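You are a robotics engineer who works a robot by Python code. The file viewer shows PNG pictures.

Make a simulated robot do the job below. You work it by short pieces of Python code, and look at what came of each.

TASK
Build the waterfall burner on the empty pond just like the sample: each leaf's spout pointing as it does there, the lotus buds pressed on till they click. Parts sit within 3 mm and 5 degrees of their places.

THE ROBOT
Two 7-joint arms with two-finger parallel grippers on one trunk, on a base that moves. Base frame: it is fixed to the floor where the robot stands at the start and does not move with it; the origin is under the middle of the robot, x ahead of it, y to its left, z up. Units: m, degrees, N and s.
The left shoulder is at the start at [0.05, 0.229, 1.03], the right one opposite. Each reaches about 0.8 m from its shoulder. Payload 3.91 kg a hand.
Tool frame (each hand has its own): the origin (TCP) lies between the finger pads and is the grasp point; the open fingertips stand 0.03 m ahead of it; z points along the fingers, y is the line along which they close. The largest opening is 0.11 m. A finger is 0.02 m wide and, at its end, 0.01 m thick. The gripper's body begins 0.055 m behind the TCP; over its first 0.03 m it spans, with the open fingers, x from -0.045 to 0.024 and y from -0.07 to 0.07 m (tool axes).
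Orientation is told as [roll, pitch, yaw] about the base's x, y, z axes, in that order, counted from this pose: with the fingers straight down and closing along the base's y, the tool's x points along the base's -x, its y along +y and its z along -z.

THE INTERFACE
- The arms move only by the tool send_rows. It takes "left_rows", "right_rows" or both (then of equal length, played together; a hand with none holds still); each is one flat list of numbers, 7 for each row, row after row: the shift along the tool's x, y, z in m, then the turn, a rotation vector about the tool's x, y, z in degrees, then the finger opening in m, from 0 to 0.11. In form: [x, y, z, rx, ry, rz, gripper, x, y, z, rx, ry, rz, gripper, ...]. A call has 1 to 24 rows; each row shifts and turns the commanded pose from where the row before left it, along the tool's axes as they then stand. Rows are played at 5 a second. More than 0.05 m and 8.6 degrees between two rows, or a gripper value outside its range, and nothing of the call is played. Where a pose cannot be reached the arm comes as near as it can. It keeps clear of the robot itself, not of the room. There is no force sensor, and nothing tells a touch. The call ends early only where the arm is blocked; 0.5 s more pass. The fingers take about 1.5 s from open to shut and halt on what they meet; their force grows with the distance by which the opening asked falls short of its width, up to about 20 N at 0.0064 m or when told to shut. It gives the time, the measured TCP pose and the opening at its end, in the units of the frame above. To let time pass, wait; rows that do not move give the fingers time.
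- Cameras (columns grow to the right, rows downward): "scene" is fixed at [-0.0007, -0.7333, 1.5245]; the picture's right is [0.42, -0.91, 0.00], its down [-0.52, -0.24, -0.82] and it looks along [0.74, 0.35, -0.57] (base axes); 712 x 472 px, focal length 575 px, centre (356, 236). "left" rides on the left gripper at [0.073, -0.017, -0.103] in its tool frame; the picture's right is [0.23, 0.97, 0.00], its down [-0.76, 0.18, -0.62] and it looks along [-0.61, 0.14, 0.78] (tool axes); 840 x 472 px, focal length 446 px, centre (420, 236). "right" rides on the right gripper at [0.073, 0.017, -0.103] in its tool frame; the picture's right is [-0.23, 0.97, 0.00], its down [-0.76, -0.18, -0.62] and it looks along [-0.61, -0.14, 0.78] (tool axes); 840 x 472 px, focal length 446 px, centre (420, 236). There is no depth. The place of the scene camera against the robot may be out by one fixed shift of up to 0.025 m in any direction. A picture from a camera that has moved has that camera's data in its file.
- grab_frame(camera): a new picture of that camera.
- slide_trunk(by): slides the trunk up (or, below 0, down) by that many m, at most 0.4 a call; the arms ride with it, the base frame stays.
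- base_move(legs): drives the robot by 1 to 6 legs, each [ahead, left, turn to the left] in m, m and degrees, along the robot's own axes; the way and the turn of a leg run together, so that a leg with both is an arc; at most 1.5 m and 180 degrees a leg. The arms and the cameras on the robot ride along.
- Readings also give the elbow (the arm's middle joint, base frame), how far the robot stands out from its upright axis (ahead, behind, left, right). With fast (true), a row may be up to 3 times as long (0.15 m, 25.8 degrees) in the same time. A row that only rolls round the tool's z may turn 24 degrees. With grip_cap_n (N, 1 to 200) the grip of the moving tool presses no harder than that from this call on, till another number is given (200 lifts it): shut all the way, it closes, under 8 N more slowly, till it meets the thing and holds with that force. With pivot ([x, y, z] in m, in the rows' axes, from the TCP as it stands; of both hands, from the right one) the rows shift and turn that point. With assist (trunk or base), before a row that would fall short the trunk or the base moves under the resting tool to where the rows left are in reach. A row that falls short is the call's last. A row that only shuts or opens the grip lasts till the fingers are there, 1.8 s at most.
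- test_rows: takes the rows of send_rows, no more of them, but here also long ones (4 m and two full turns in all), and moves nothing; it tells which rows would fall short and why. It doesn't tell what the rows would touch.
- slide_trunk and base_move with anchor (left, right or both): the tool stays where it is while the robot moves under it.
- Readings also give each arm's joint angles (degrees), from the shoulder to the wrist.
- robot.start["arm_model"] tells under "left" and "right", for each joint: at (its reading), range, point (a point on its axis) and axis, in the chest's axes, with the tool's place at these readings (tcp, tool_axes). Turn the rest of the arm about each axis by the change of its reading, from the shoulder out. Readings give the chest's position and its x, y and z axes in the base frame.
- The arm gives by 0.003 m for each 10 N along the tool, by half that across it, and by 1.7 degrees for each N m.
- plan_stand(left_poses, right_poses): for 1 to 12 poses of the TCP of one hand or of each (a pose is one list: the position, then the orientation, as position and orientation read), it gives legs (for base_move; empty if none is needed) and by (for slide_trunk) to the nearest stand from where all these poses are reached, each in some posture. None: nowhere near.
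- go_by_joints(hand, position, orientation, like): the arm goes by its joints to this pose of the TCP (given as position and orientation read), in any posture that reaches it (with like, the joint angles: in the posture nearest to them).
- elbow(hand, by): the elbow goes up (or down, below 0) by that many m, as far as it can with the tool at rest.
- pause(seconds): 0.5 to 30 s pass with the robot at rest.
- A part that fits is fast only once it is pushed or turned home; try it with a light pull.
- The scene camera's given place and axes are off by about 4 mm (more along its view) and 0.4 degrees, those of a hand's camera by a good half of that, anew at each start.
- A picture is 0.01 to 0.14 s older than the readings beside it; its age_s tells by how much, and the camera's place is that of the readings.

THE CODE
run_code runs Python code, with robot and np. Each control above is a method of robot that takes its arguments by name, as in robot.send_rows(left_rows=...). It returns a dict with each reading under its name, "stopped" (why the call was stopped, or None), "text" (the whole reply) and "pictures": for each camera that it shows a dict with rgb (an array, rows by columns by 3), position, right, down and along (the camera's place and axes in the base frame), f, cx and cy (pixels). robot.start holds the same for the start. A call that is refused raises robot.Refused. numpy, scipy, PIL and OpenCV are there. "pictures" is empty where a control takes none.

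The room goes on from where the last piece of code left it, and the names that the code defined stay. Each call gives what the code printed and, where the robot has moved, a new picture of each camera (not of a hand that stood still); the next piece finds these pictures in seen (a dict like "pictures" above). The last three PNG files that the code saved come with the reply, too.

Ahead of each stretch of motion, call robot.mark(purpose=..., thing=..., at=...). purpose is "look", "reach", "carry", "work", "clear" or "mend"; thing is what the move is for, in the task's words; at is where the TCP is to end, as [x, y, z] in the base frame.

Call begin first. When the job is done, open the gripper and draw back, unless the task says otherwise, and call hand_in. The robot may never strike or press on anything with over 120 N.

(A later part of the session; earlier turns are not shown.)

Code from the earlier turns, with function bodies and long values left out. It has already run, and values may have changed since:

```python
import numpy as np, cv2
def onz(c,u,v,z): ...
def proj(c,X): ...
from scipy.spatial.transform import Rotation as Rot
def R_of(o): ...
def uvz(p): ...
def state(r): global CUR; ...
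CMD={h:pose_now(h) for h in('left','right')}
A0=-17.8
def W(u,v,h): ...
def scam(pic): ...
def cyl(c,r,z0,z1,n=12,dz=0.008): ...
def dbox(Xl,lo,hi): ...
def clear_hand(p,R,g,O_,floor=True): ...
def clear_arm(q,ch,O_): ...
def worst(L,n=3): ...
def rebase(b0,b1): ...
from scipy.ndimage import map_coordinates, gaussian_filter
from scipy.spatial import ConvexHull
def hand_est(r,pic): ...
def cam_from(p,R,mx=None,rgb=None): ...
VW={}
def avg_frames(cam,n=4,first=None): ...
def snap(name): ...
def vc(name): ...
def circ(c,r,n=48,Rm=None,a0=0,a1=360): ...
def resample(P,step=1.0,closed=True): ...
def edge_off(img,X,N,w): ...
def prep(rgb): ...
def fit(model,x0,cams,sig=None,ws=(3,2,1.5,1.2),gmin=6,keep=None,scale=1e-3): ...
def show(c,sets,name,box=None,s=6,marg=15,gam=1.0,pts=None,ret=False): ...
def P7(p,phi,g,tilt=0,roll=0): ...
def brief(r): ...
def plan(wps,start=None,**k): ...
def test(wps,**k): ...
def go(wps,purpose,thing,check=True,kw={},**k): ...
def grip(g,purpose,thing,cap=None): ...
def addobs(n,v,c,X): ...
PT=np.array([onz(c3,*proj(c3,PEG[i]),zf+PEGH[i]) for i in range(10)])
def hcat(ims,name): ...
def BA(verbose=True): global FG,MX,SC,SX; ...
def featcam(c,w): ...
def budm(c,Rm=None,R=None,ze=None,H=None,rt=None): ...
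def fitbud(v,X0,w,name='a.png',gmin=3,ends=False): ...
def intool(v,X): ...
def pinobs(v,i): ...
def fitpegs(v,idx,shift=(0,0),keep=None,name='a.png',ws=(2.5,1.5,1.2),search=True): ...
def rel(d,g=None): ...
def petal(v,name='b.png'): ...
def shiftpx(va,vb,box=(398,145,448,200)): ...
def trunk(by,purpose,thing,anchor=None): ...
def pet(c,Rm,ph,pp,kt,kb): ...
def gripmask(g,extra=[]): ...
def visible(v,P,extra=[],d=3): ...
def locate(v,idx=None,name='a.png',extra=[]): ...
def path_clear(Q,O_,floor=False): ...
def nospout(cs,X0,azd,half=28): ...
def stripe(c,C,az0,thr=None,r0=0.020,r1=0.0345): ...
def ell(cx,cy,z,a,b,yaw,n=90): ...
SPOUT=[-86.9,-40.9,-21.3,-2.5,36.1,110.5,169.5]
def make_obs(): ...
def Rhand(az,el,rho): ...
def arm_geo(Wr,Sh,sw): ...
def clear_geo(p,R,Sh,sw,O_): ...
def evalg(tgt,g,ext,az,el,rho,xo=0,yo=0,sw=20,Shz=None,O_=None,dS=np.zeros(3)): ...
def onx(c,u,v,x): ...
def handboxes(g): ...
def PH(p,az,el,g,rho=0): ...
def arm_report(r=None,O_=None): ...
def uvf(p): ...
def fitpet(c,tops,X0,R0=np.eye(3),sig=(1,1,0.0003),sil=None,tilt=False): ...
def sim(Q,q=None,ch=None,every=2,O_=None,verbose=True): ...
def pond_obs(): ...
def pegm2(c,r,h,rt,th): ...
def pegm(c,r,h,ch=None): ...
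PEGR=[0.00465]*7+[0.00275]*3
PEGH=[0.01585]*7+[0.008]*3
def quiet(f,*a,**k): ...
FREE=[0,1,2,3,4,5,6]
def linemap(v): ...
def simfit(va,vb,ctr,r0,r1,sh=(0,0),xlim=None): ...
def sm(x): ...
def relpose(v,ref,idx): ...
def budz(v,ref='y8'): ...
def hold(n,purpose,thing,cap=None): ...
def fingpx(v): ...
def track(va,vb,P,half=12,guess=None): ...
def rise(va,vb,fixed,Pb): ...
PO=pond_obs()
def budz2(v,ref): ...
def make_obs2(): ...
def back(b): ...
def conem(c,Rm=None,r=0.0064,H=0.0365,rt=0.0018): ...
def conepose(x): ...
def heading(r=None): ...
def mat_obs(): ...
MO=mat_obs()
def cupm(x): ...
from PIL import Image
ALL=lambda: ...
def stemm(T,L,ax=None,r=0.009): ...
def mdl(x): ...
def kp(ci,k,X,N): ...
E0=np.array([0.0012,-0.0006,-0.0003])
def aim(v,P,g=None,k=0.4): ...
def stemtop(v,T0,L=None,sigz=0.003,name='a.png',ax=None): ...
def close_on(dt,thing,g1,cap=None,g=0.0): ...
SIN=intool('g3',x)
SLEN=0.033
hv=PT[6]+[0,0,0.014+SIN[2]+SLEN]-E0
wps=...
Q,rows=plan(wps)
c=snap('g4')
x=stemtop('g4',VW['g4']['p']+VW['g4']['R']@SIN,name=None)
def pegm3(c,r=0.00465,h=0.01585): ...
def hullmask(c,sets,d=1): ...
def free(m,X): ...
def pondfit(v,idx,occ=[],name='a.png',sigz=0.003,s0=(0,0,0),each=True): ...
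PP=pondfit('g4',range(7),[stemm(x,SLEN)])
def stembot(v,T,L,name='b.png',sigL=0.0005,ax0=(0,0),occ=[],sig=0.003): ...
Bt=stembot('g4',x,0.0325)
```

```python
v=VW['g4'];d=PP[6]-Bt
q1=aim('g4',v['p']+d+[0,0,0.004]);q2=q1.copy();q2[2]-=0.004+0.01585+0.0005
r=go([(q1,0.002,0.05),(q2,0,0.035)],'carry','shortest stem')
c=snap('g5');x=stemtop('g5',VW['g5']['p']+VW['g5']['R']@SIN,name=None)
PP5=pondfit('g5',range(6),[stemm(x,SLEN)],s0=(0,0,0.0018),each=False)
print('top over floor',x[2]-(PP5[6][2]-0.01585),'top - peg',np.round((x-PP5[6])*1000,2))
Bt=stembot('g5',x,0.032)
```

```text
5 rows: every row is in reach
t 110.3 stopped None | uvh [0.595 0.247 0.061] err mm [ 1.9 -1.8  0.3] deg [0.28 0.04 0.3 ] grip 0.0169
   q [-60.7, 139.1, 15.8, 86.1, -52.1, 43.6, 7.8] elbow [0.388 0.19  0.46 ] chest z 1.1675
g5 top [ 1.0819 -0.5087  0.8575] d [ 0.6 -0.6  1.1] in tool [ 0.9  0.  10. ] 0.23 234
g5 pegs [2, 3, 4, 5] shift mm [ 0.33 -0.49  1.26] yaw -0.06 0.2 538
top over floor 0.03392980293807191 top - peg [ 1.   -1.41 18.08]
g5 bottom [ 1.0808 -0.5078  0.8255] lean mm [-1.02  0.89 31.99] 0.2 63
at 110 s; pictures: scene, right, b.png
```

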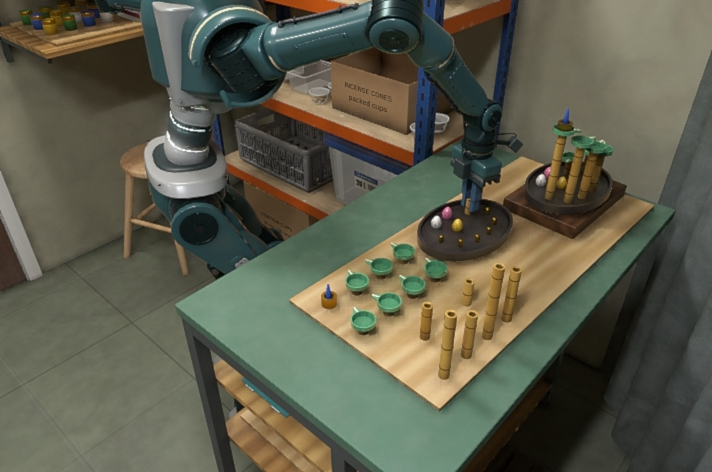

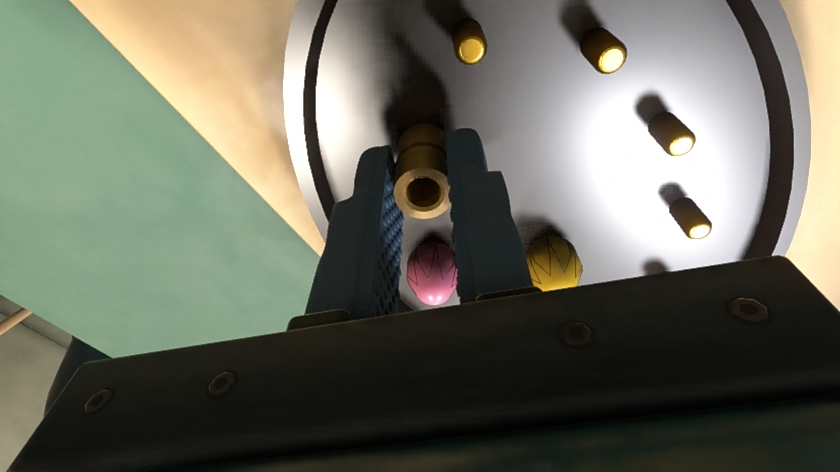

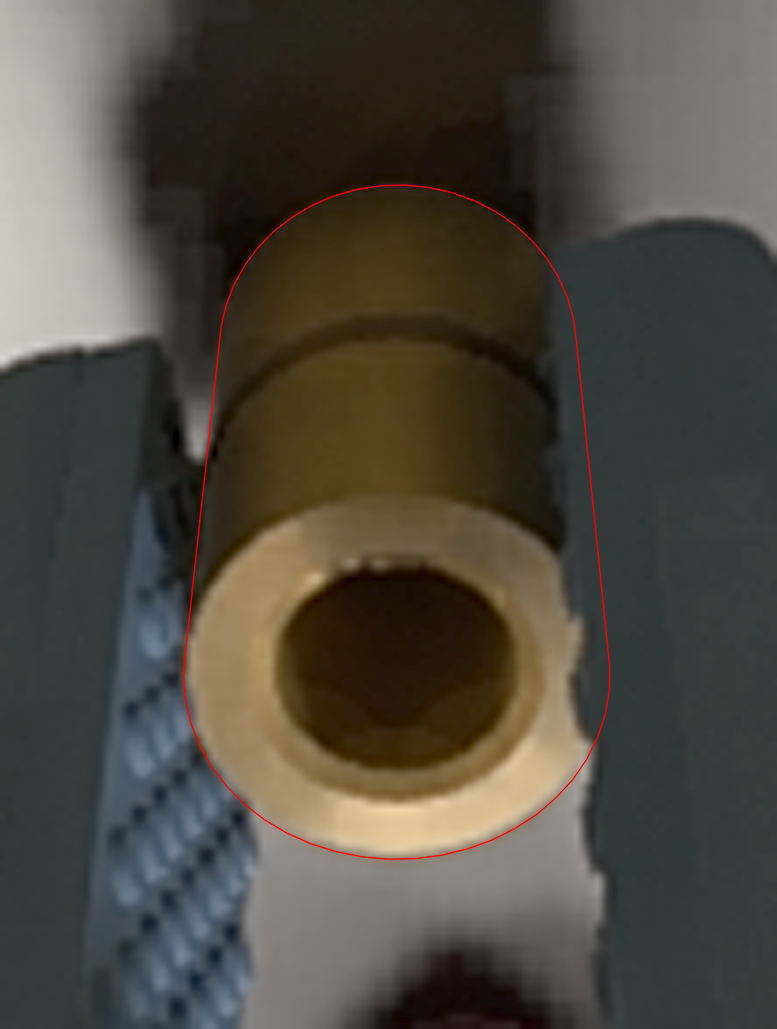

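```python
r=go([(rel([-0.0004,0.0006,-0.0018]),0,0.01)],'work','shortest stem')
c=snap('g6');x=stemtop('g6',VW['g6']['p']+VW['g6']['R']@SIN,name=None,sigz=0.0003)
PP6=pondfit('g6',range(6),[stemm(x,SLEN)],s0=(0,0,0.0018),each=False)
print('top over floor',x[2]-(PP6[6][2]-0.01585),'top - peg',np.round((x-PP6[6])*1000,2))
for k,P in(('g4',PP),('g5',PP5),('g6',PP6)):print(k,np.round((VW[k]['p']-P[6])*1000,2),np.round((VW[k]['cmd'][:3]-PT[6])*1000,2))
```

```text
2 rows: every row is in reach
t 111.1 stopped None | uvh [0.595 0.247 0.06 ] err mm [ 2.5 -2.3  1.3] deg [-0.04 -0.22  0.3 ] grip 0.0169
   q [-60.8, 139.2, 15.6, 86.3, -52.4, 43.0, 8.1] elbow [0.389 0.188 0.458] chest z 1.1676
g6 top [ 1.0814 -0.5082  0.856 ] d [ 0.3 -0.2  0.4] in tool [ 0.4 -0.1 10.7] 0.24 233
g6 pegs [2, 3, 4, 5] shift mm [ 0.12 -0.56  1.6 ] yaw -0.09 0.2 538
top over floor 0.032106060241498424 top - peg [ 0.67 -0.77 16.26]
g4 [ 0.82 -1.2  57.04] [-1.2   0.6  58.41]
g5 [ 0.28 -0.88 28.07] [-1.22  0.66 29.21]
g6 [ 0.23 -0.58 27.  ] [-1.62  1.26 27.41]
at 111 s; pictures: scene
```

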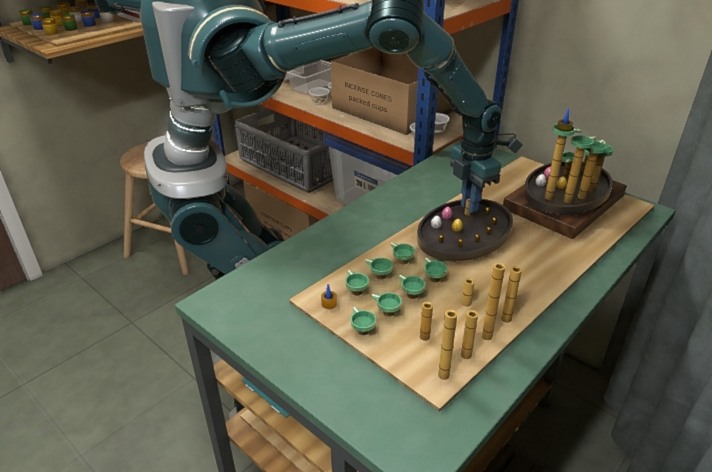

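```python
r=grip(0.030,'clear','shortest stem')
c=snap('g7');x=stemtop('g7',x,name=None,sigz=0.0005)
PP7=pondfit('g7',range(6),[stemm(x,SLEN)],s0=(0,0,0.0018),each=False)
print('top over floor',x[2]-(PP7[6][2]-0.01585),'top - peg',np.round((x-PP7[6])*1000,2))
TOP={6:x.copy()};FREE.remove(6)
sp=avg_frames('scene',6);sc=scam(sp[1]);sc['rgb']=sp[0]
LF={'a':(0.243,0.231),'b':(0.31,0.233),'c':(0.376,0.236),'d':(0.175,0.31),'e':(0.241,0.312),'f':(0.307,0.314),'g':(0.373,0.315)}
LP={};LS={};sets=[]
def spoutm(C,yaw,r0=0.0195,r1=0.034):
    a=np.radians(yaw);e1=np.array([np.cos(a),np.sin(a),0]);e2=np.array([-np.sin(a),np.cos(a),0])
    return np.array([C+r_*e1+t_*e2 for r_ in(r0,r1) for t_ in(-0.0013,0.0013)])
def findspout(c,C):
    img=c['rgb'].astype(np.float32);w=img.min(2);g=img[...,1]-img[...,0];best=(-1e9,0)
    for yaw in np.arange(0,360,1.):
        a=np.radians(yaw);e1=np.array([np.cos(a),np.sin(a),0]);e2=np.array([-np.sin(a),np.cos(a),0]);rs=np.linspace(0.0205,0.028,8)[:,None]
        S=lambda im,t:map_coordinates(im,proj(c,C+rs*e1+t*e2).T[::-1],order=1).mean()
        s_=S(w,0)-0.5*(S(w,0.003)+S(w,-0.003))+0.5*(S(g,0.003)+S(g,-0.003))-S(g,0)
        if s_>best[0]:best=(s_,yaw)
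    return best[1]
for k,(u_,v_) in LF.items():
    C0=W(u_,v_,0.0320)
    z,e,n=fit(lambda z:[circ([z[0],z[1],C0[2]],0.0192)],C0[:2],sc,sig=[.005,.005],ws=(2,1.2,1.0));C=np.r_[z,C0[2]]
    yw=findspout(sc,C);LP[k]=C;LS[k]=yw;sets+=[circ(C,0.0192),spoutm(C,yw)];print(k,np.round(uvf(C),4),'az',round((A0-yw)%360,1),round(e,2))
show(sc,sets,'a.png',s=9)
```

```text
t 111.7 stopped None | uvh [0.594 0.245 0.058] err mm [ 1.6 -0.8 -0.5] deg [ 0.22 -0.04  0.1 ] grip 0.0299
   q [-60.9, 139.2, 15.7, 86.3, -52.1, 43.3, 8.2] elbow [0.389 0.188 0.458] chest z 1.1675
g7 top [ 1.0806 -0.5075  0.8552] d [-0.8  0.6 -0.8] in tool [ 0.6  0.5 10. ] 0.19 288
g7 pegs [2, 3, 4, 5] shift mm [ 0.07 -0.86  1.44] yaw -0.01 0.21 550
top over floor 0.03147217344961073 top - peg [ 0.02  0.12 15.62]
a [0.2409 0.2361] az 290.2 0.4
b [0.3089 0.2371] az 252.2 0.26
c [0.3741 0.24  ] az 270.2 0.34
d [0.1729 0.3135] az 289.2 0.57
e [0.2383 0.316 ] az 260.2 0.52
f [0.3049 0.3179] az 273.2 0.46
g [0.3728 0.3194] az 286.2 0.48
at 112 s; pictures: scene, right, a.png
```

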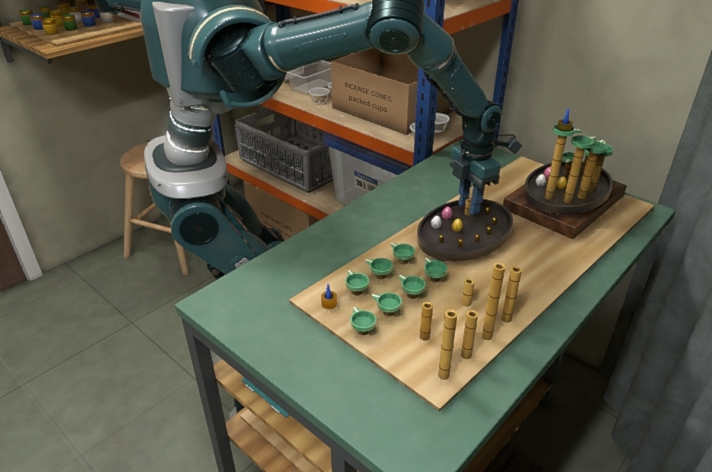

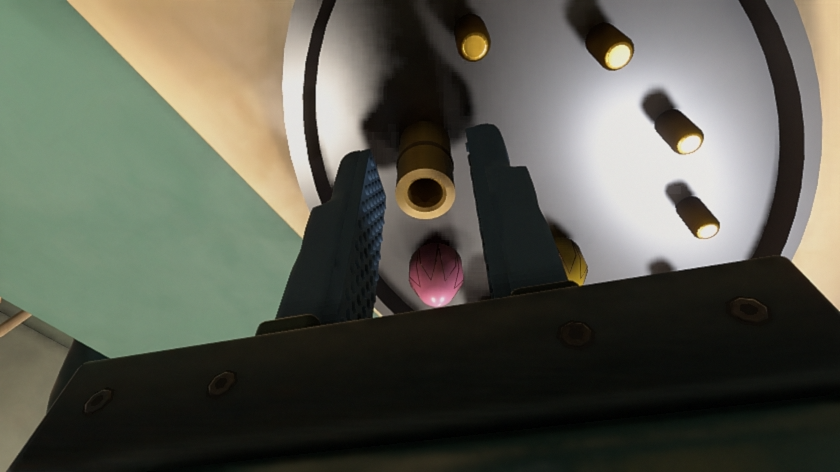

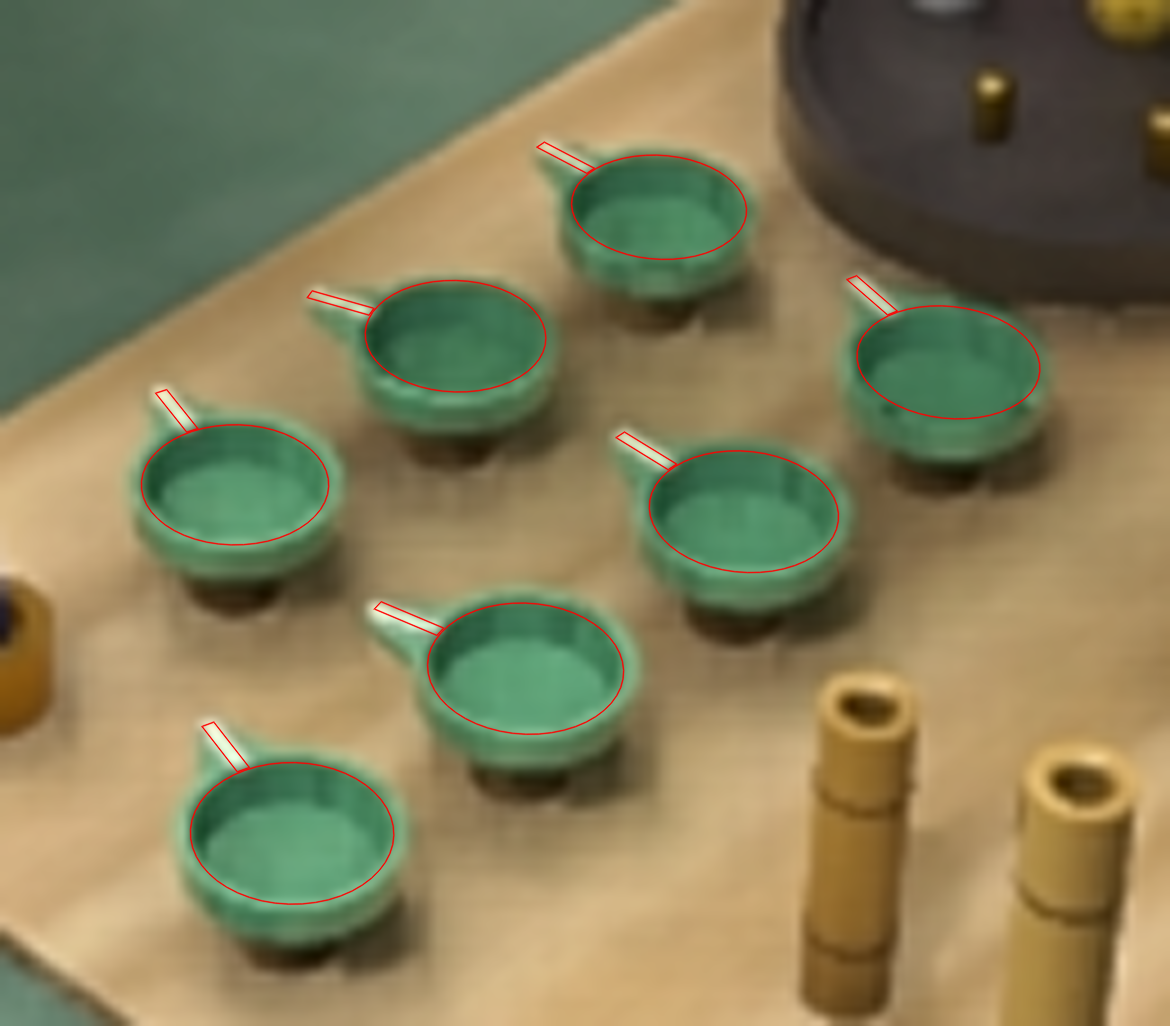

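```python
PO['pegs']=np.vstack([cyl(PT[i]+[0,0,0.0015],0.0046,PT[i][2]-0.01,PT[i][2]+0.0015,8) for i in FREE])
PO['st6']=cyl(TOP[6],0.009,0.8237,TOP[6][2])
def leafobs(C,yaw):
    a=np.radians(yaw);e=np.array([np.cos(a),np.sin(a),0])
    return np.vstack([cyl(C,0.022,C[2]-0.008,C[2],36,0.004),cyl(C,0.014,C[2]-0.015,C[2]-0.014,12)]+[[C+r_*e,C+r_*e-[0,0,0.004]] for r_ in(0.026,0.030,0.034)])
del MO['leaves']
for k,(u_,v_) in LF.items():LP[k]=W(u_,v_,0.032);MO['L'+k]=leafobs(LP[k],LS[k])
hv=LP['c']+[0,0,0.048]-E0
wps=[(rel([0,0,0.045]),0.02,0.12),(P7(W(0.42,0.238,0.10),262,0.056),0.04,0.22),(P7(hv,270,0.056),0,0.14)]
Q,rows=plan(wps);q=sim(Q,O_=ALL())
r=go(wps,'reach','leaf')
c=snap('lc1')
show(c,[circ(LP[k],0.0192) for k in 'cbgf']+[spoutm(LP['c'],LS['c'])],'a.png',box=[100,0,740,330])
```

```text
0 [-59. 139.  15.  88. -53.  44.   9.] e 0.0 elbow [0.383 0.187 0.467] [(0.117, 'wrist', 'Sleaf1')] [(0.006, 't+', 'st6')]
2 [-50. 137.  10.  93. -52.  45.  15.] e 0.0 elbow [0.358 0.184 0.495] [(0.146, 'wrist', 'Sleaf1')] [(0.025, 't-', 'st6')]
4 [-42. 136.  -0. 101. -52.  40.  30.] e 0.0 elbow [0.334 0.18  0.514] [(0.184, 'wrist', 'Sleaf1')] [(0.03, 't-', 'pink')]
6 [-35. 137. -11. 108. -51.  34.  43.] e 0.0 elbow [0.315 0.173 0.532] [(0.215, 'fore2', 'white')] [(0.029, 't-', 'white')]
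8 [-30. 138. -22. 114. -48.  28.  53.] e 0.0 elbow [0.3   0.163 0.548] [(0.221, 'wrist', 'white')] [(0.038, 't+', 'Lc')]
10 [-27. 137. -33. 118. -47.  21.  58.] e 0.0 elbow [0.288 0.163 0.55 ] [(0.207, 'fore2', 'Lc')] [(0.022, 't+', 'Lc')]
11 [-27. 137. -34. 118. -47.  20.  58.] e 0.0 elbow [0.286 0.164 0.548] [(0.203, 'fore2', 'Lc')] [(0.019, 't+', 'Lb')]
12 rows: every row is in reach
t 115.3 stopped None | uvh [0.377 0.238 0.08 ] err mm [ 2.  -2.8  0.1] deg [ 0.13 -0.25  0.1 ] grip 0.0552
   q [-22.9, 132.7, -33.8, 117.8, -56.0, 24.2, 65.3] elbow [0.261 0.169 0.54 ] chest z 1.1668
at 115 s; pictures: scene, right, a.png
```

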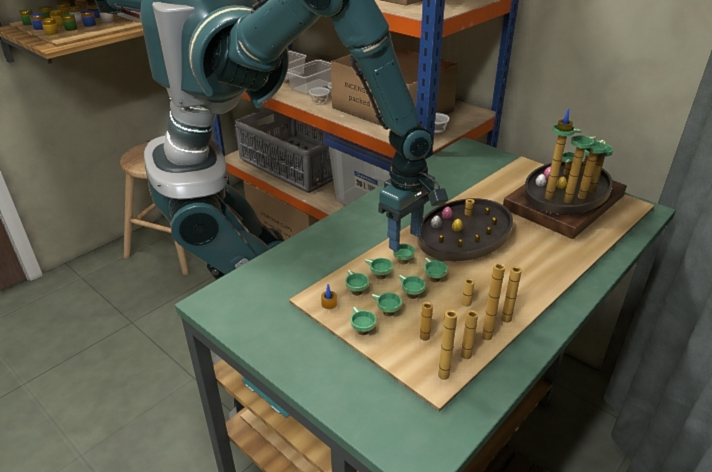

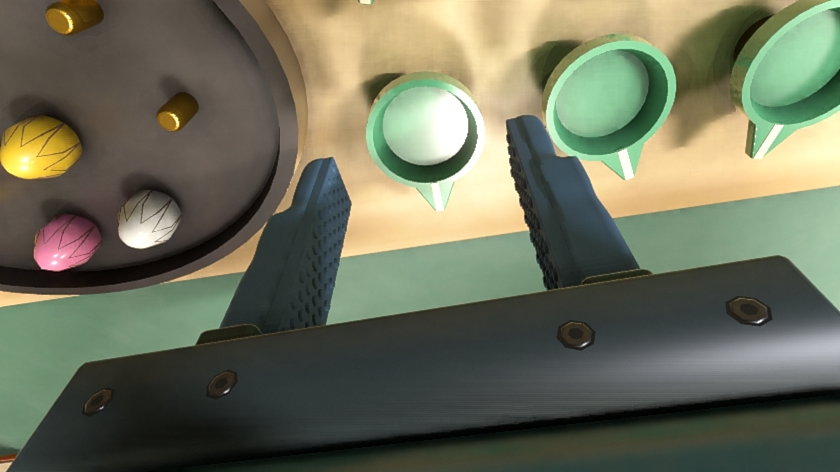

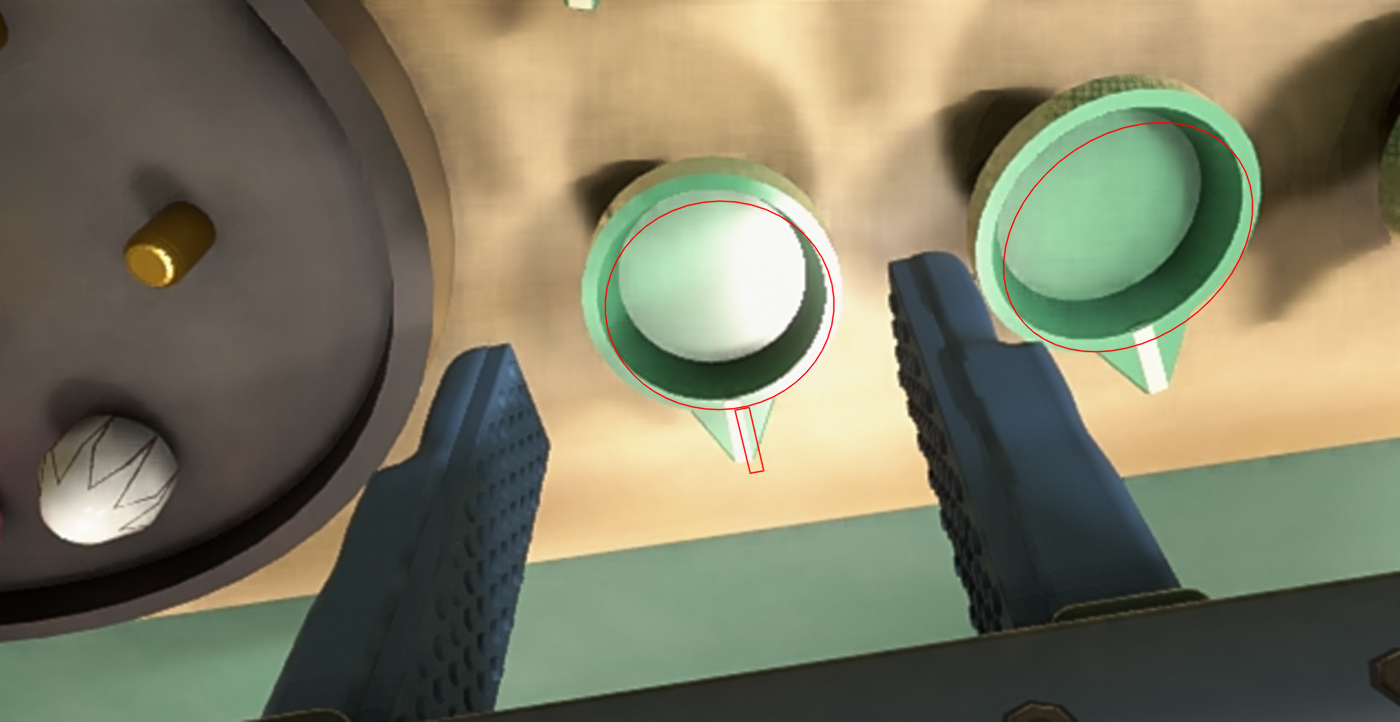

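```python
def tiltR(a,b):return Rot.from_rotvec([a,b,0]).as_matrix()
def leaffit(v,C0,yaw0=None,name='a.png',sigz=0.003,occ=[],search=10,tilt=0,quiet_=False):
    c=vc(v) if isinstance(v,str) else v
    m=hullmask(c,occ,2)
    if isinstance(v,str):m=m|cv2.dilate(gripmask(VW[v]['grip']),np.ones((5,5),np.uint8))
    im=c.setdefault('_f',prep(c['rgb']));C1=np.array(C0,float)
    if search:
        X1,N1=resample(proj(c,circ(C1,0.0192)),3);X2,N2=resample(proj(c,circ(C1,0.0218)),3);X_=np.vstack([X1,X2]);N_=np.vstack([N1,N2]);best=(-1,0,0)
        for dx in range(-search,search+1):
            for dy in range(-search,search+1):
                Y=X_+[dx,dy];ok=free(m,Y)&(Y[:,1]>2)&(Y[:,0]>2)&(Y[:,0]<837)
                a=(Y+1.2*N_).round().astype(int).clip(0,[839,471]);b=(Y-1.2*N_).round().astype(int).clip(0,[839,471])
                s_=(np.minimum(np.linalg.norm(im[a[:,1],a[:,0]]-im[b[:,1],b[:,0]],axis=1),45)*ok).sum()/max(ok.sum(),0.5*len(ok))
                if s_>best[0]:best=(s_,dx,dy)
        C1=onz(c,*(proj(c,C1)+best[1:]),C1[2])
    yw=findspout(c,C1) if yaw0 is None else yaw0
    a=np.radians(yw);e1=np.array([np.cos(a),np.sin(a),0]);e2=np.array([-np.sin(a),np.cos(a),0])
    ms=m|hullmask(c,[np.array([C1+0.018*e1+t*e2 for t in(-0.009,0.009)]+[C1+0.034*e1])],1)
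    def mdl(x):
        Rm=tiltR(x[3]*10,x[4]*10);return [circ(x[:3],0.0192,64,Rm),circ(x[:3],0.0218,64,Rm),circ(x[:3]-0.009*Rm[:,2],0.0164,64,Rm)]
    inner=cv2.erode(hullmask(c,[circ(C1,0.0192)],0),np.ones((9,9),np.uint8))
    def kp(ci,k,X,N):return free(m,X)&~free(inner,X) if k==2 else free(ms if k==1 else m,X)
    st=1e-7 if not tilt else np.radians(tilt)/10
    x,e,n=fit(mdl,np.r_[C1,0,0],c,sig=[.01,.01,sigz,st,st],keep=kp,ws=(2,1.4,1.0))
    s1,s2,sd=stripe(c,x[:3],yw)
    if not quiet_:print(v if isinstance(v,str) else 'cam','leaf',np.round(x[:3],4),'d',np.round((x[:3]-C0)*1000,1),'tilt',np.round(np.degrees(x[3:]*10),1),'| spout yaw',round(s1,1),round(s2,1),'sd',round(sd,2),'az',round((A0-s1)%360,1),'|',round(e,2),n,('in tool %s'%np.round(intool(v,x[:3])*1000,1) if isinstance(v,str) else ''))
    img=show(c,mdl(x)+[spoutm(x[:3],s1)],None,marg=14,s=6,ret=True)
    if name:Image.fromarray(img).save(name)
    leaffit.img=img;leaffit.tilt=np.degrees(x[3:]*10)
    return x[:3],s1
ims=[]
for k in 'cb':
    LP[k],LS[k]=leaffit('lc1',LP[k],LS[k],name=None);ims.append(leaffit.img)
hcat(ims,'a.png')
```

```text
lc1 leaf [ 0.8762 -0.4325  0.8375] d [ 0.4 -1.8 -1. ] tilt [0. 0.] | spout yaw 70.4 91.8 sd 2.99 az 271.8 | 0.18 789 in tool [-0.5  0.7 49.2]
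lc1 leaf [ 0.8147 -0.4106  0.8382] d [ 0.8 -3.  -0.3] tilt [0. 0.] | spout yaw 87.4 79.6 sd 1.27 az 254.8 | 0.15 760 in tool [-2.5 66.  48.3]
at 115 s; pictures: a.png
```

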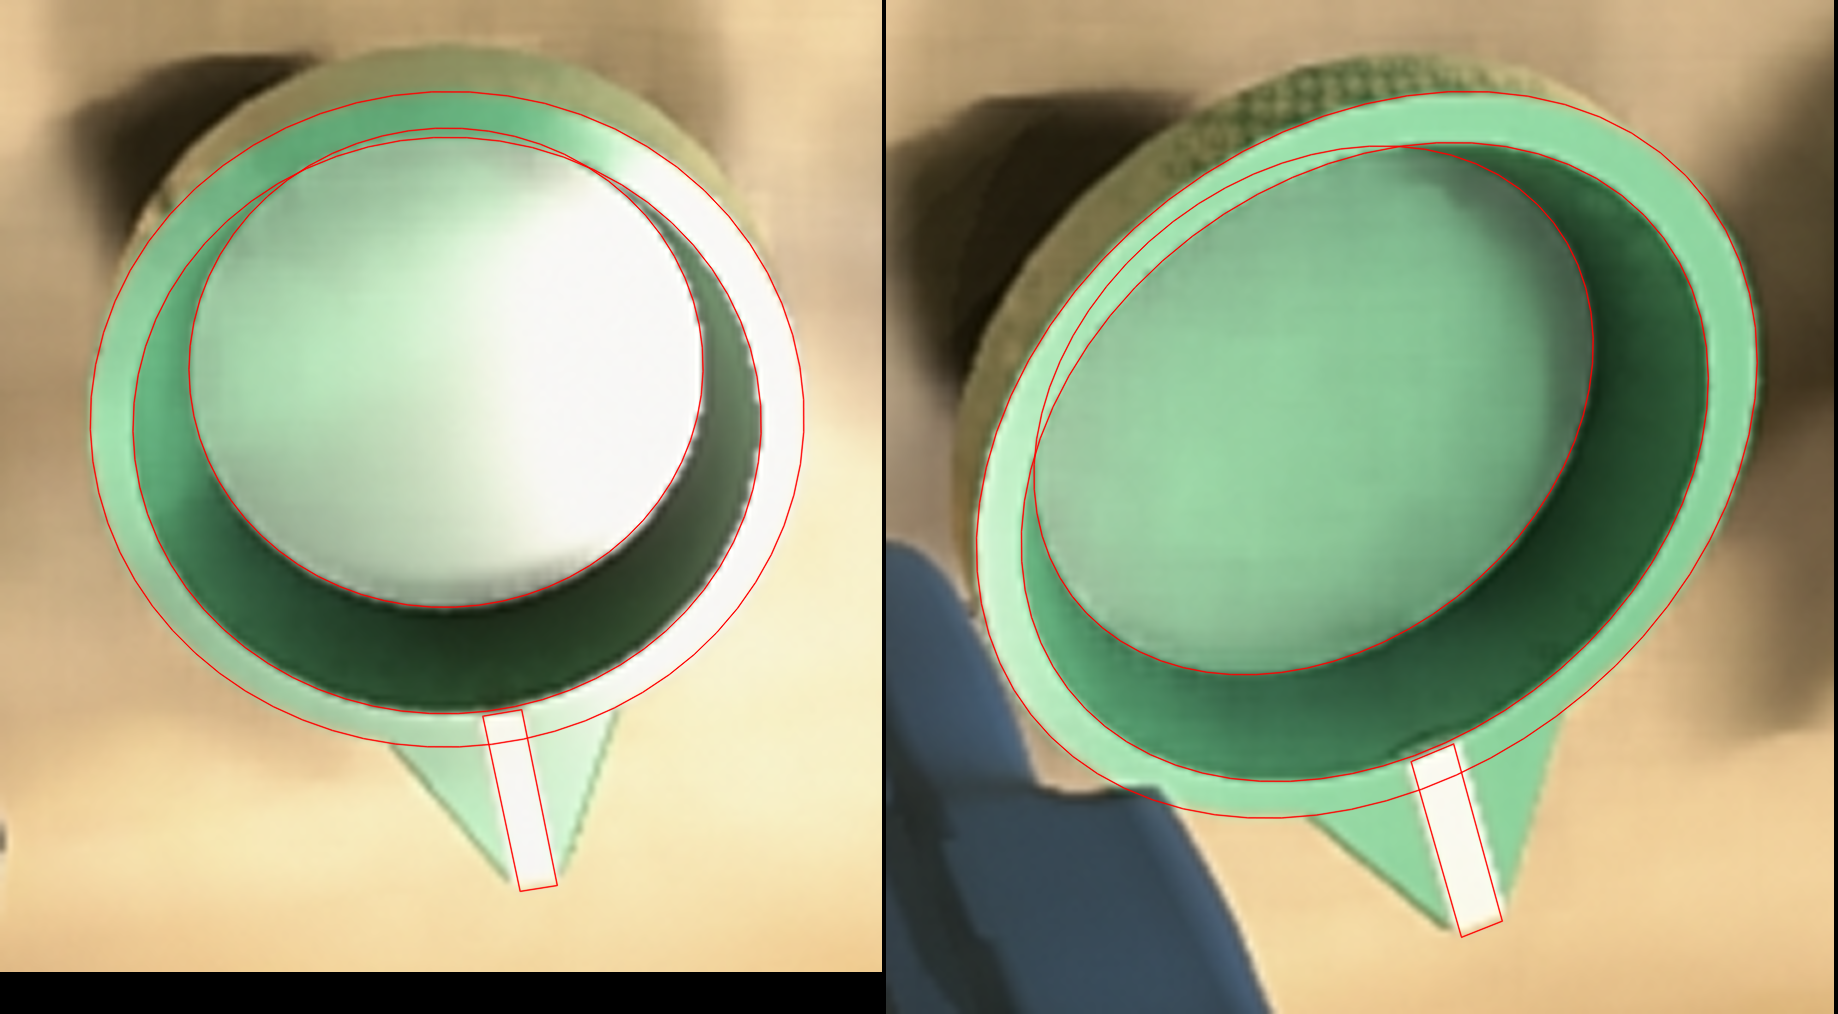

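```python
def stripe(c,C,az0,r0=0.0205,r1=0.0315):
    img=gaussian_filter(c['rgb'].astype(np.float32).min(2),0.5);rs=np.linspace(r0,r1,16)[:,None];best=[]
    ys=az0+np.arange(-12,12.01,0.1)
    for yw in ys:
        a=np.radians(yw);e1=np.array([np.cos(a),np.sin(a),0]);e2=np.array([-np.sin(a),np.cos(a),0])
        S=lambda t:map_coordinates(img,proj(c,C+[0,0,0.0003]+rs*e1+t*e2).T[::-1],order=1)
        best.append((S(-0.0011)+S(0.0011)+0.5*S(0)-1.25*(S(-0.0019)+S(0.0019))).mean())
    best=np.array(best);j=best.argmax();w=np.clip(best-0.7*best[j],0,None)*(np.abs(ys-ys[j])<3)
    return float((w*ys).sum()/w.sum()),float(ys[j]),float(best[j])
for k in 'cb':print(stripe(vc('lc1'),LP[k],LS[k]));MO['L'+k]=leafobs(LP[k],LS[k])
v=VW['lc1'];P=LP['c']-v['R']@[0,0,0.020]
q=aim('lc1',P,0.054);qa=q.copy();qa[:3]=P
cl=path_clear([qa],{k:v_ for k,v_ in ALL().items() if k!='Lc'});print(cl)
assert cl[0][0]>0.003
r=go([(q,0,0.07)],'reach','leaf')
c=snap('lc2');C,yw=leaffit('lc2',LP['c'],LS['c'])
```

```text
(70.31103958429188, 70.32486515833983, 82.28949737548828)
(87.4527735956401, 87.4280748530323, 177.48483276367188)
[(0.006, 't+', 'Lb'), (0.012, 't-', 'rim'), (0.016, 'f+', 'Lb')]
3 rows: every row is in reach
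t 116.5 stopped None | uvh [0.378 0.237 0.051] err mm [ 2.6 -2.1  0.1] deg [ 0.22 -0.28  0.1 ] grip 0.054
   q [-30.8, 131.2, -30.9, 115.9, -58.4, 19.6, 67.9] elbow [0.277 0.183 0.521] chest z 1.1668
lc2 leaf [ 0.8769 -0.4326  0.8379] d [ 0.7 -0.1  0.4] tilt [0. 0.] | spout yaw 70.4 70.4 sd 138.63 az 271.8 | 0.15 883 in tool [ 0.1 -0.2 19.5]
at 117 s; pictures: scene, right, a.png
```

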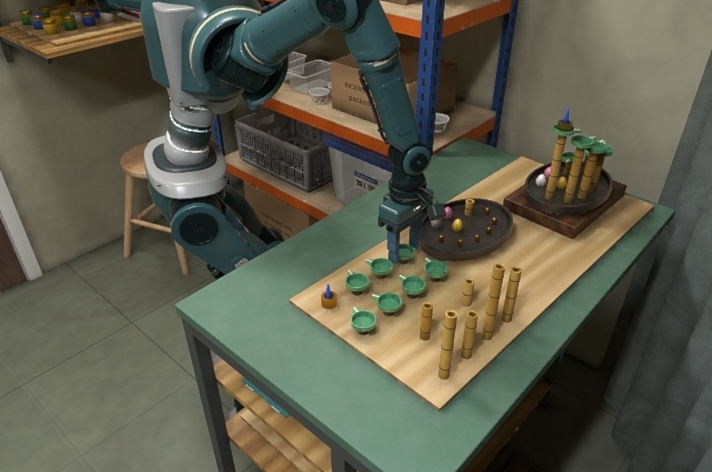

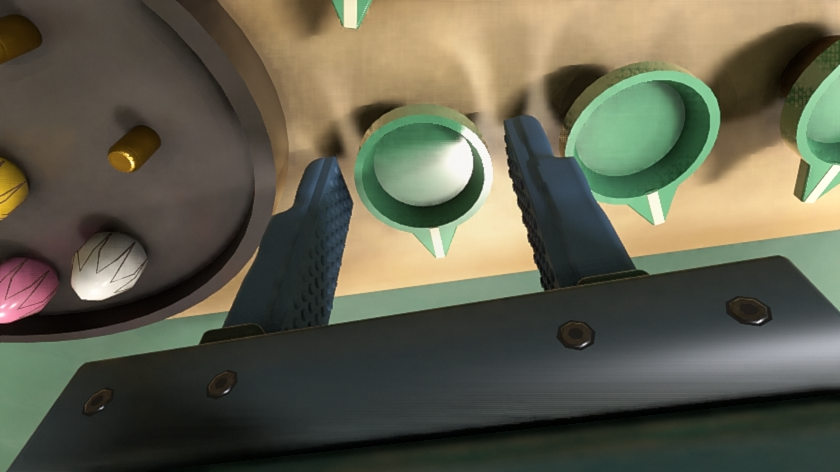

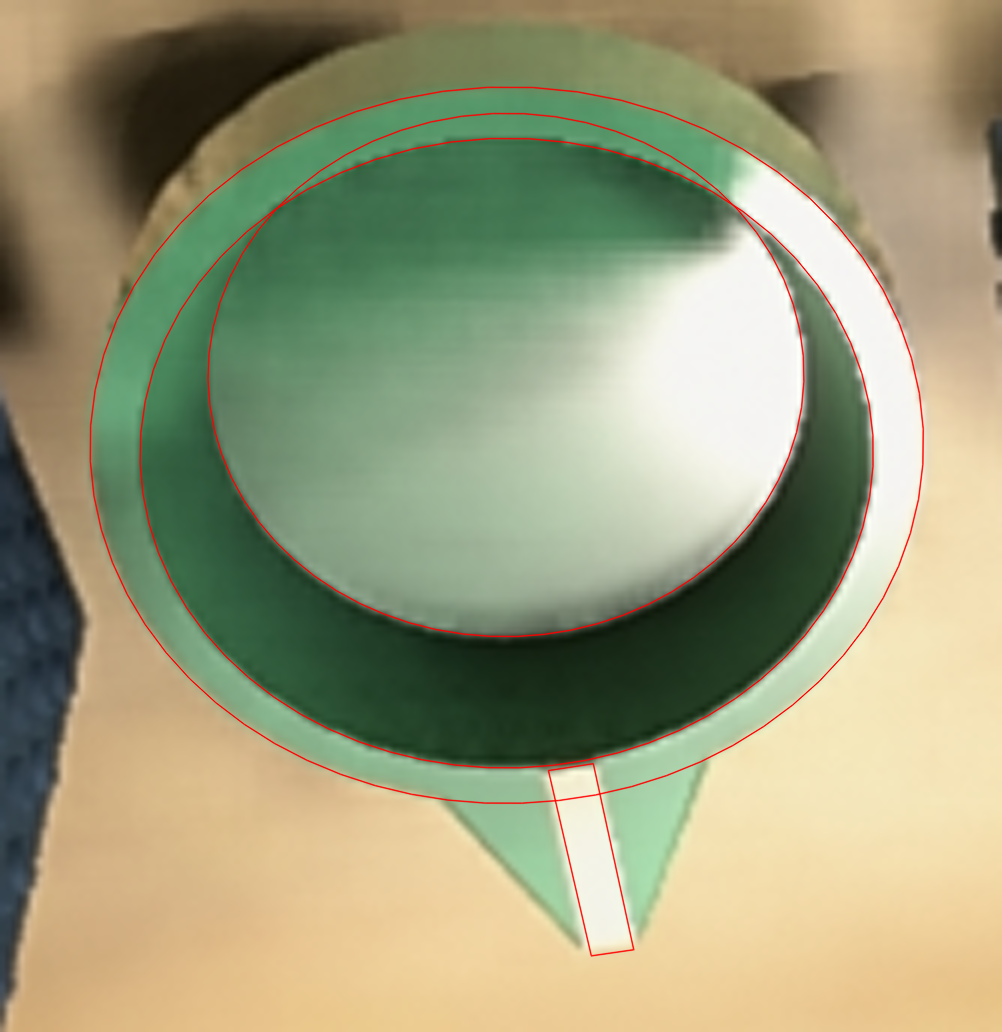

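```python
r=close_on([0,0,0],'leaf',0.05)
c=snap('lc3');C,yw=leaffit('lc3',C,yw,search=0,tilt=2)
```

```text
t 117.5 stopped None | uvh [0.378 0.237 0.051] err mm [ 2.4 -1.6  0.1] deg [ 0.22 -0.28  0.1 ] grip 0.0435
   q [-30.8, 131.3, -30.9, 116.0, -58.4, 19.5, 68.0] elbow [0.277 0.183 0.521] chest z 1.1668
lc3 leaf [ 0.8767 -0.432   0.8377] d [-0.2  0.6 -0.2] tilt [0.4 0.2] | spout yaw 70.4 70.4 sd 141.89 az 271.8 | 0.15 750 in tool [ 0.1 -0.1 19.8]
at 118 s; pictures: scene, right, a.png
```

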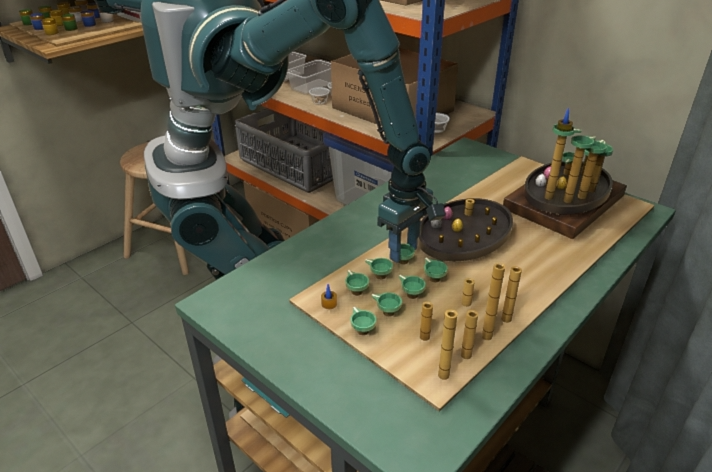

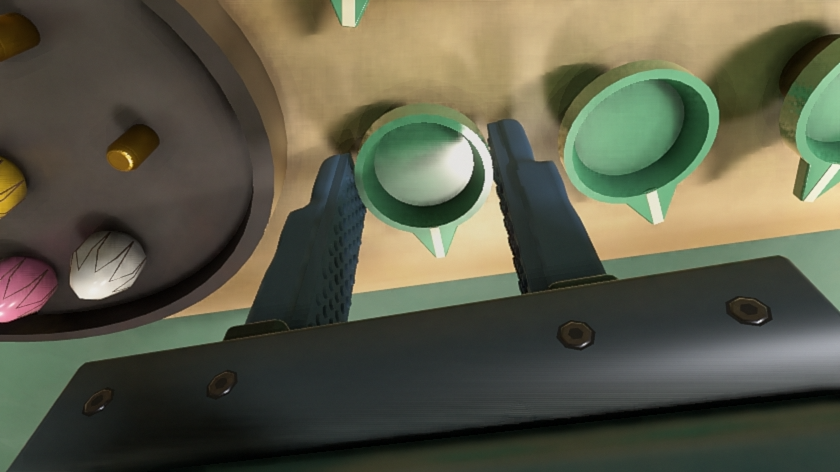

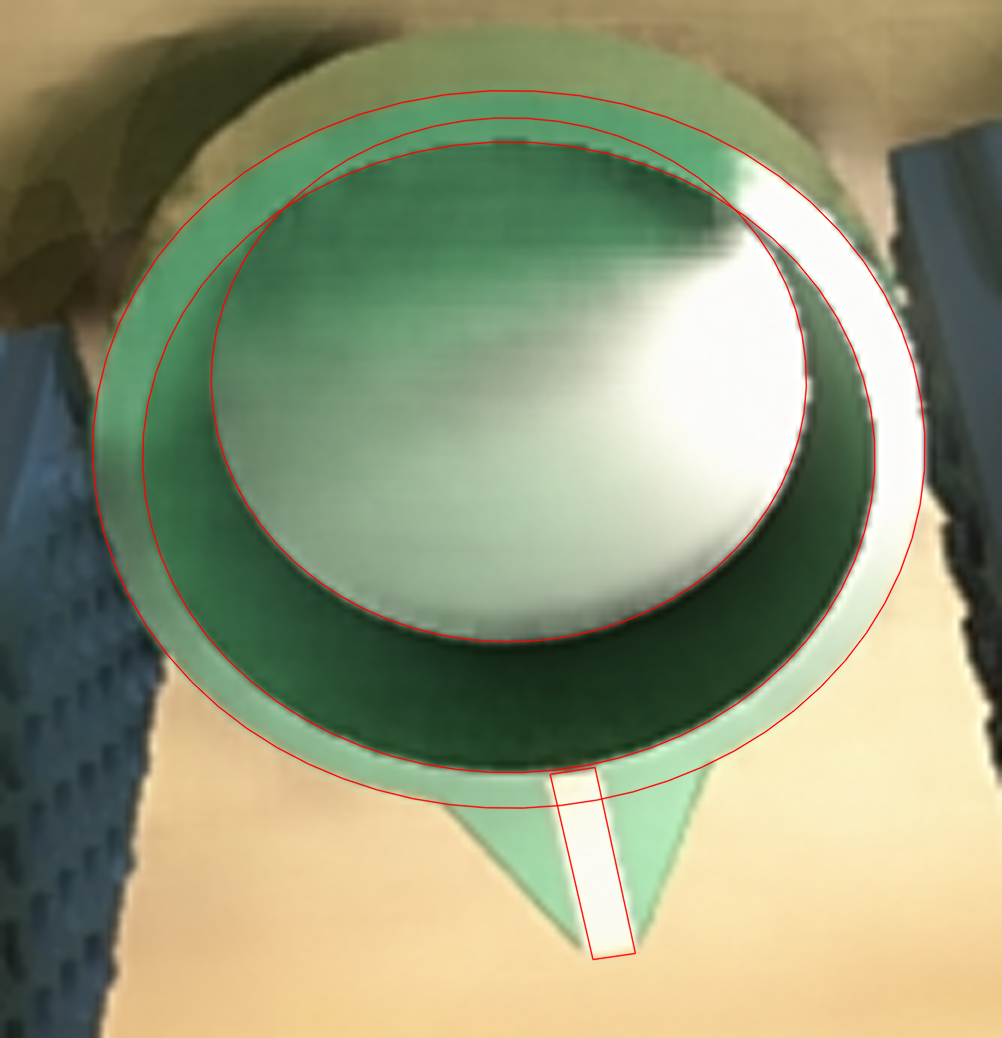

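```python
def yaw_of(R):return np.degrees(np.arctan2(-R[1,0],-R[0,0]))
def wrap(a):return (a+180)%360-180
SPOUT[6]=169.4
LIN=intool('lc3',C);LREL=wrap(yw-yaw_of(VW['lc3']['R']));print(LIN,LREL)
ph=(A0-(SPOUT[6]-LREL))%360;print('phi',ph)
del MO['Lc']
hv=TOP[6]+[0,0,0.040+LIN[2]]-E0-[0.0005,-0.0005,0]
wps=[(rel([0,0,0.018]),0,0.06),(rel([0,0,0.066]),0.035,0.16),(P7(hv+[0,0,0.008],ph,0),0.008,0.22),(P7(hv,ph,0),0,0.08)]
Q,rows=plan(wps);print(np.round([list(uvz(q[:3]))+[A0-q[5]] for q in Q],3).tolist());Qg=Q.copy();Qg[:,6]=0.044;print(path_clear(Qg[2:],ALL()))
r=go(wps,'carry','leaf')
c=snap('lc4');v=VW['lc4'];C,yw=leaffit('lc4',v['p']+v['R']@LIN,yaw_of(v['R'])+LREL,search=0,tilt=2,sigz=0.0005)
def leafhull(C,yaw):return leafobs(C,yaw)
PP=pondfit('lc4',FREE,[leafhull(C,yw),stemm(TOP[6],0.032)],s0=(0,0,0.0015),name='b.png')
print('peg - leaf',np.round((PP[6]-C)*1000,2))
```

```text
[ 1.04202797e-04 -7.59937139e-05  1.97697832e-02] -1.8667722084922502
phi 170.93322779150773
[[0.375, 0.236, 0.059, 270.0], [0.375, 0.236, 0.071, 270.0], [0.375, 0.236, 0.095, 269.988], [0.386, 0.237, 0.117, 264.713], [0.404, 0.237, 0.117, 256.76], [0.421, 0.238, 0.117, 248.791], [0.439, 0.239, 0.117, 240.821], [0.456, 0.24, 0.117, 232.852], [0.474, 0.241, 0.117, 224.882], [0.491, 0.241, 0.117, 216.913], [0.509, 0.242, 0.117, 208.943], [0.526, 0.243, 0.117, 200.973], [0.544, 0.244, 0.117, 193.004], [0.561, 0.245, 0.117, 185.034], [0.579, 0.245, 0.117, 177.207], [0.59, 0.246, 0.116, 171.912], [0.592, 0.246, 0.109, 170.933]]
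[(0.032, 't+', 'st6'), (0.033, 't-', 'st6'), (0.034, 't+', 'Lb')]
17 rows: every row is in reach
t 121.3 stopped None | uvh [0.595 0.248 0.109] err mm [ 2.3 -2.6  0. ] deg [ 0.2  -0.03 -0.27] grip 0.0435
   q [-54.9, 133.7, 21.1, 88.4, -58.4, 53.1, -17.7] elbow [0.356 0.195 0.471] chest z 1.1668
lc4 leaf [ 1.082  -0.5086  0.8952] d [ 0.1 -0.   0.2] tilt [-0.2 -0.1] | spout yaw 168.8 168.7 sd 86.98 az 173.4 | 0.13 709 in tool [ 0.2 -0.1 19.6]
lc4 pegs [3, 4, 5] shift mm [0.54 0.17 0.39] yaw -0.19 0.32 293
    3 [-0.29 -0.01] 0.31 94
    4 [-0.01 -0.07] 0.27 100
    5 [0.05 0.04] 0.32 99
peg - leaf [ -0.85   1.87 -56.72]
at 121 s; pictures: scene, right, a.png, b.png
```

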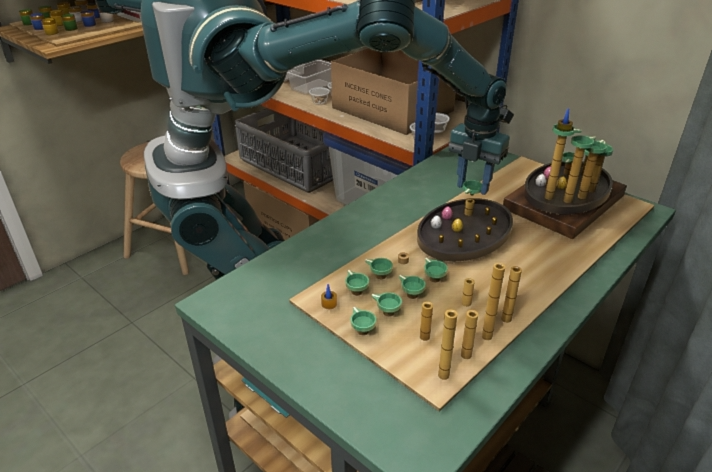

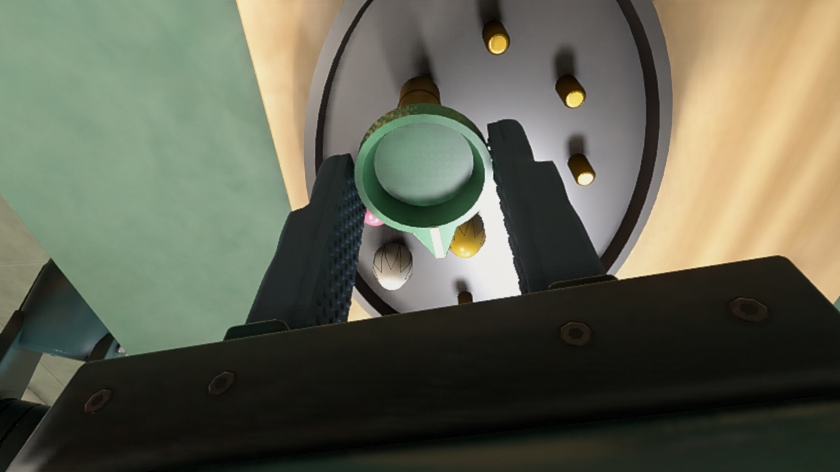

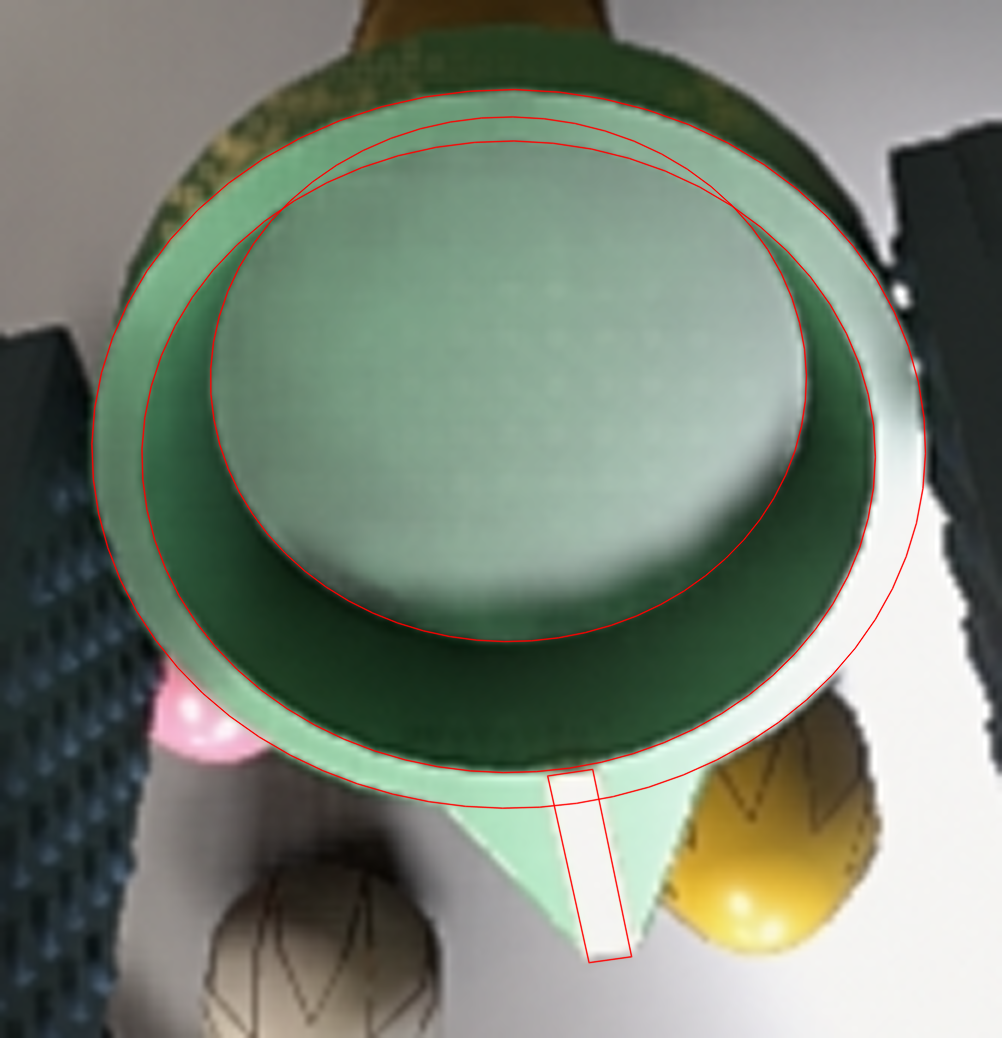

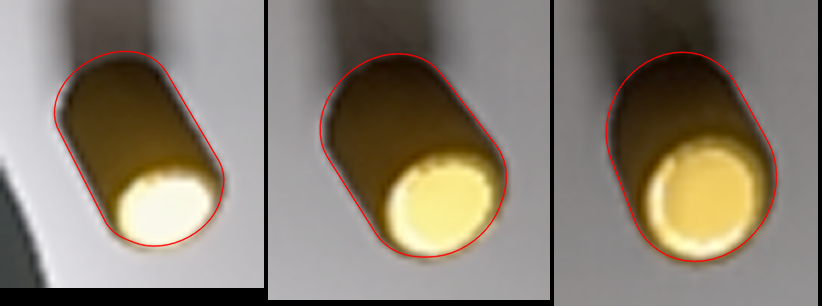

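```python
PP=pondfit('lc4',FREE,[leafhull(C,yw),stemm(TOP[6],0.032)],s0=(0,0,0.0015),sigz=0.0001,each=False)
print('peg - leaf',np.round((PP[6]-C)*1000,2))
def stemsee(v,T0,L,occ,name='a.png',ws=(3,2,1.3,1.0)):
    """where an upright stem stands, from what shows of its outline"""
    c=vc(v);m=cv2.dilate(gripmask(VW[v]['grip']),np.ones((3,3),np.uint8))|hullmask(c,occ,3)
    z,e,n=fit(lambda z:[stemm([z[0],z[1],T0[2]],L,None,z[2])],[T0[0],T0[1],0.009],c,sig=[.004,.004,.0002],keep=lambda ci,k,X,N:free(m,X),ws=ws,gmin=4)
    T=np.r_[z[:2],T0[2]];print(v,'stem at',np.round(T,4),'d',np.round((T-T0)*1000,2),'r',round(z[2]*1000,2),round(e,2),n)
    if name:show(c,[stemm(T,L)],name,marg=20,s=8,gam=0.7)
    return T
T=stemsee('lc4',TOP[6]+[0,0,0.0003],0.032,[leafhull(C,yw)]);print('stem - leaf',np.round((T-C)*1000,2))
sp=avg_frames('scene',6);sc=scam(sp[1]);sc['rgb']=sp[0]
show(sc,[circ(C,0.0218),stemm(T,0.032),stemm(C-[0,0,0.016],0.012,None,0.0046)],'b.png',marg=14,s=14)
```

```text
lc4 pegs [3, 4, 5] shift mm [0.95 0.29 1.47] yaw -0.22 0.34 293
peg - leaf [ -0.42   1.97 -55.65]
lc4 stem at [ 1.0815 -0.5068  0.8555] d [0.89 0.72 0.  ] r 8.82 0.09 72
stem - leaf [ -0.57   1.74 -39.75]
at 121 s; pictures: a.png, b.png
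```

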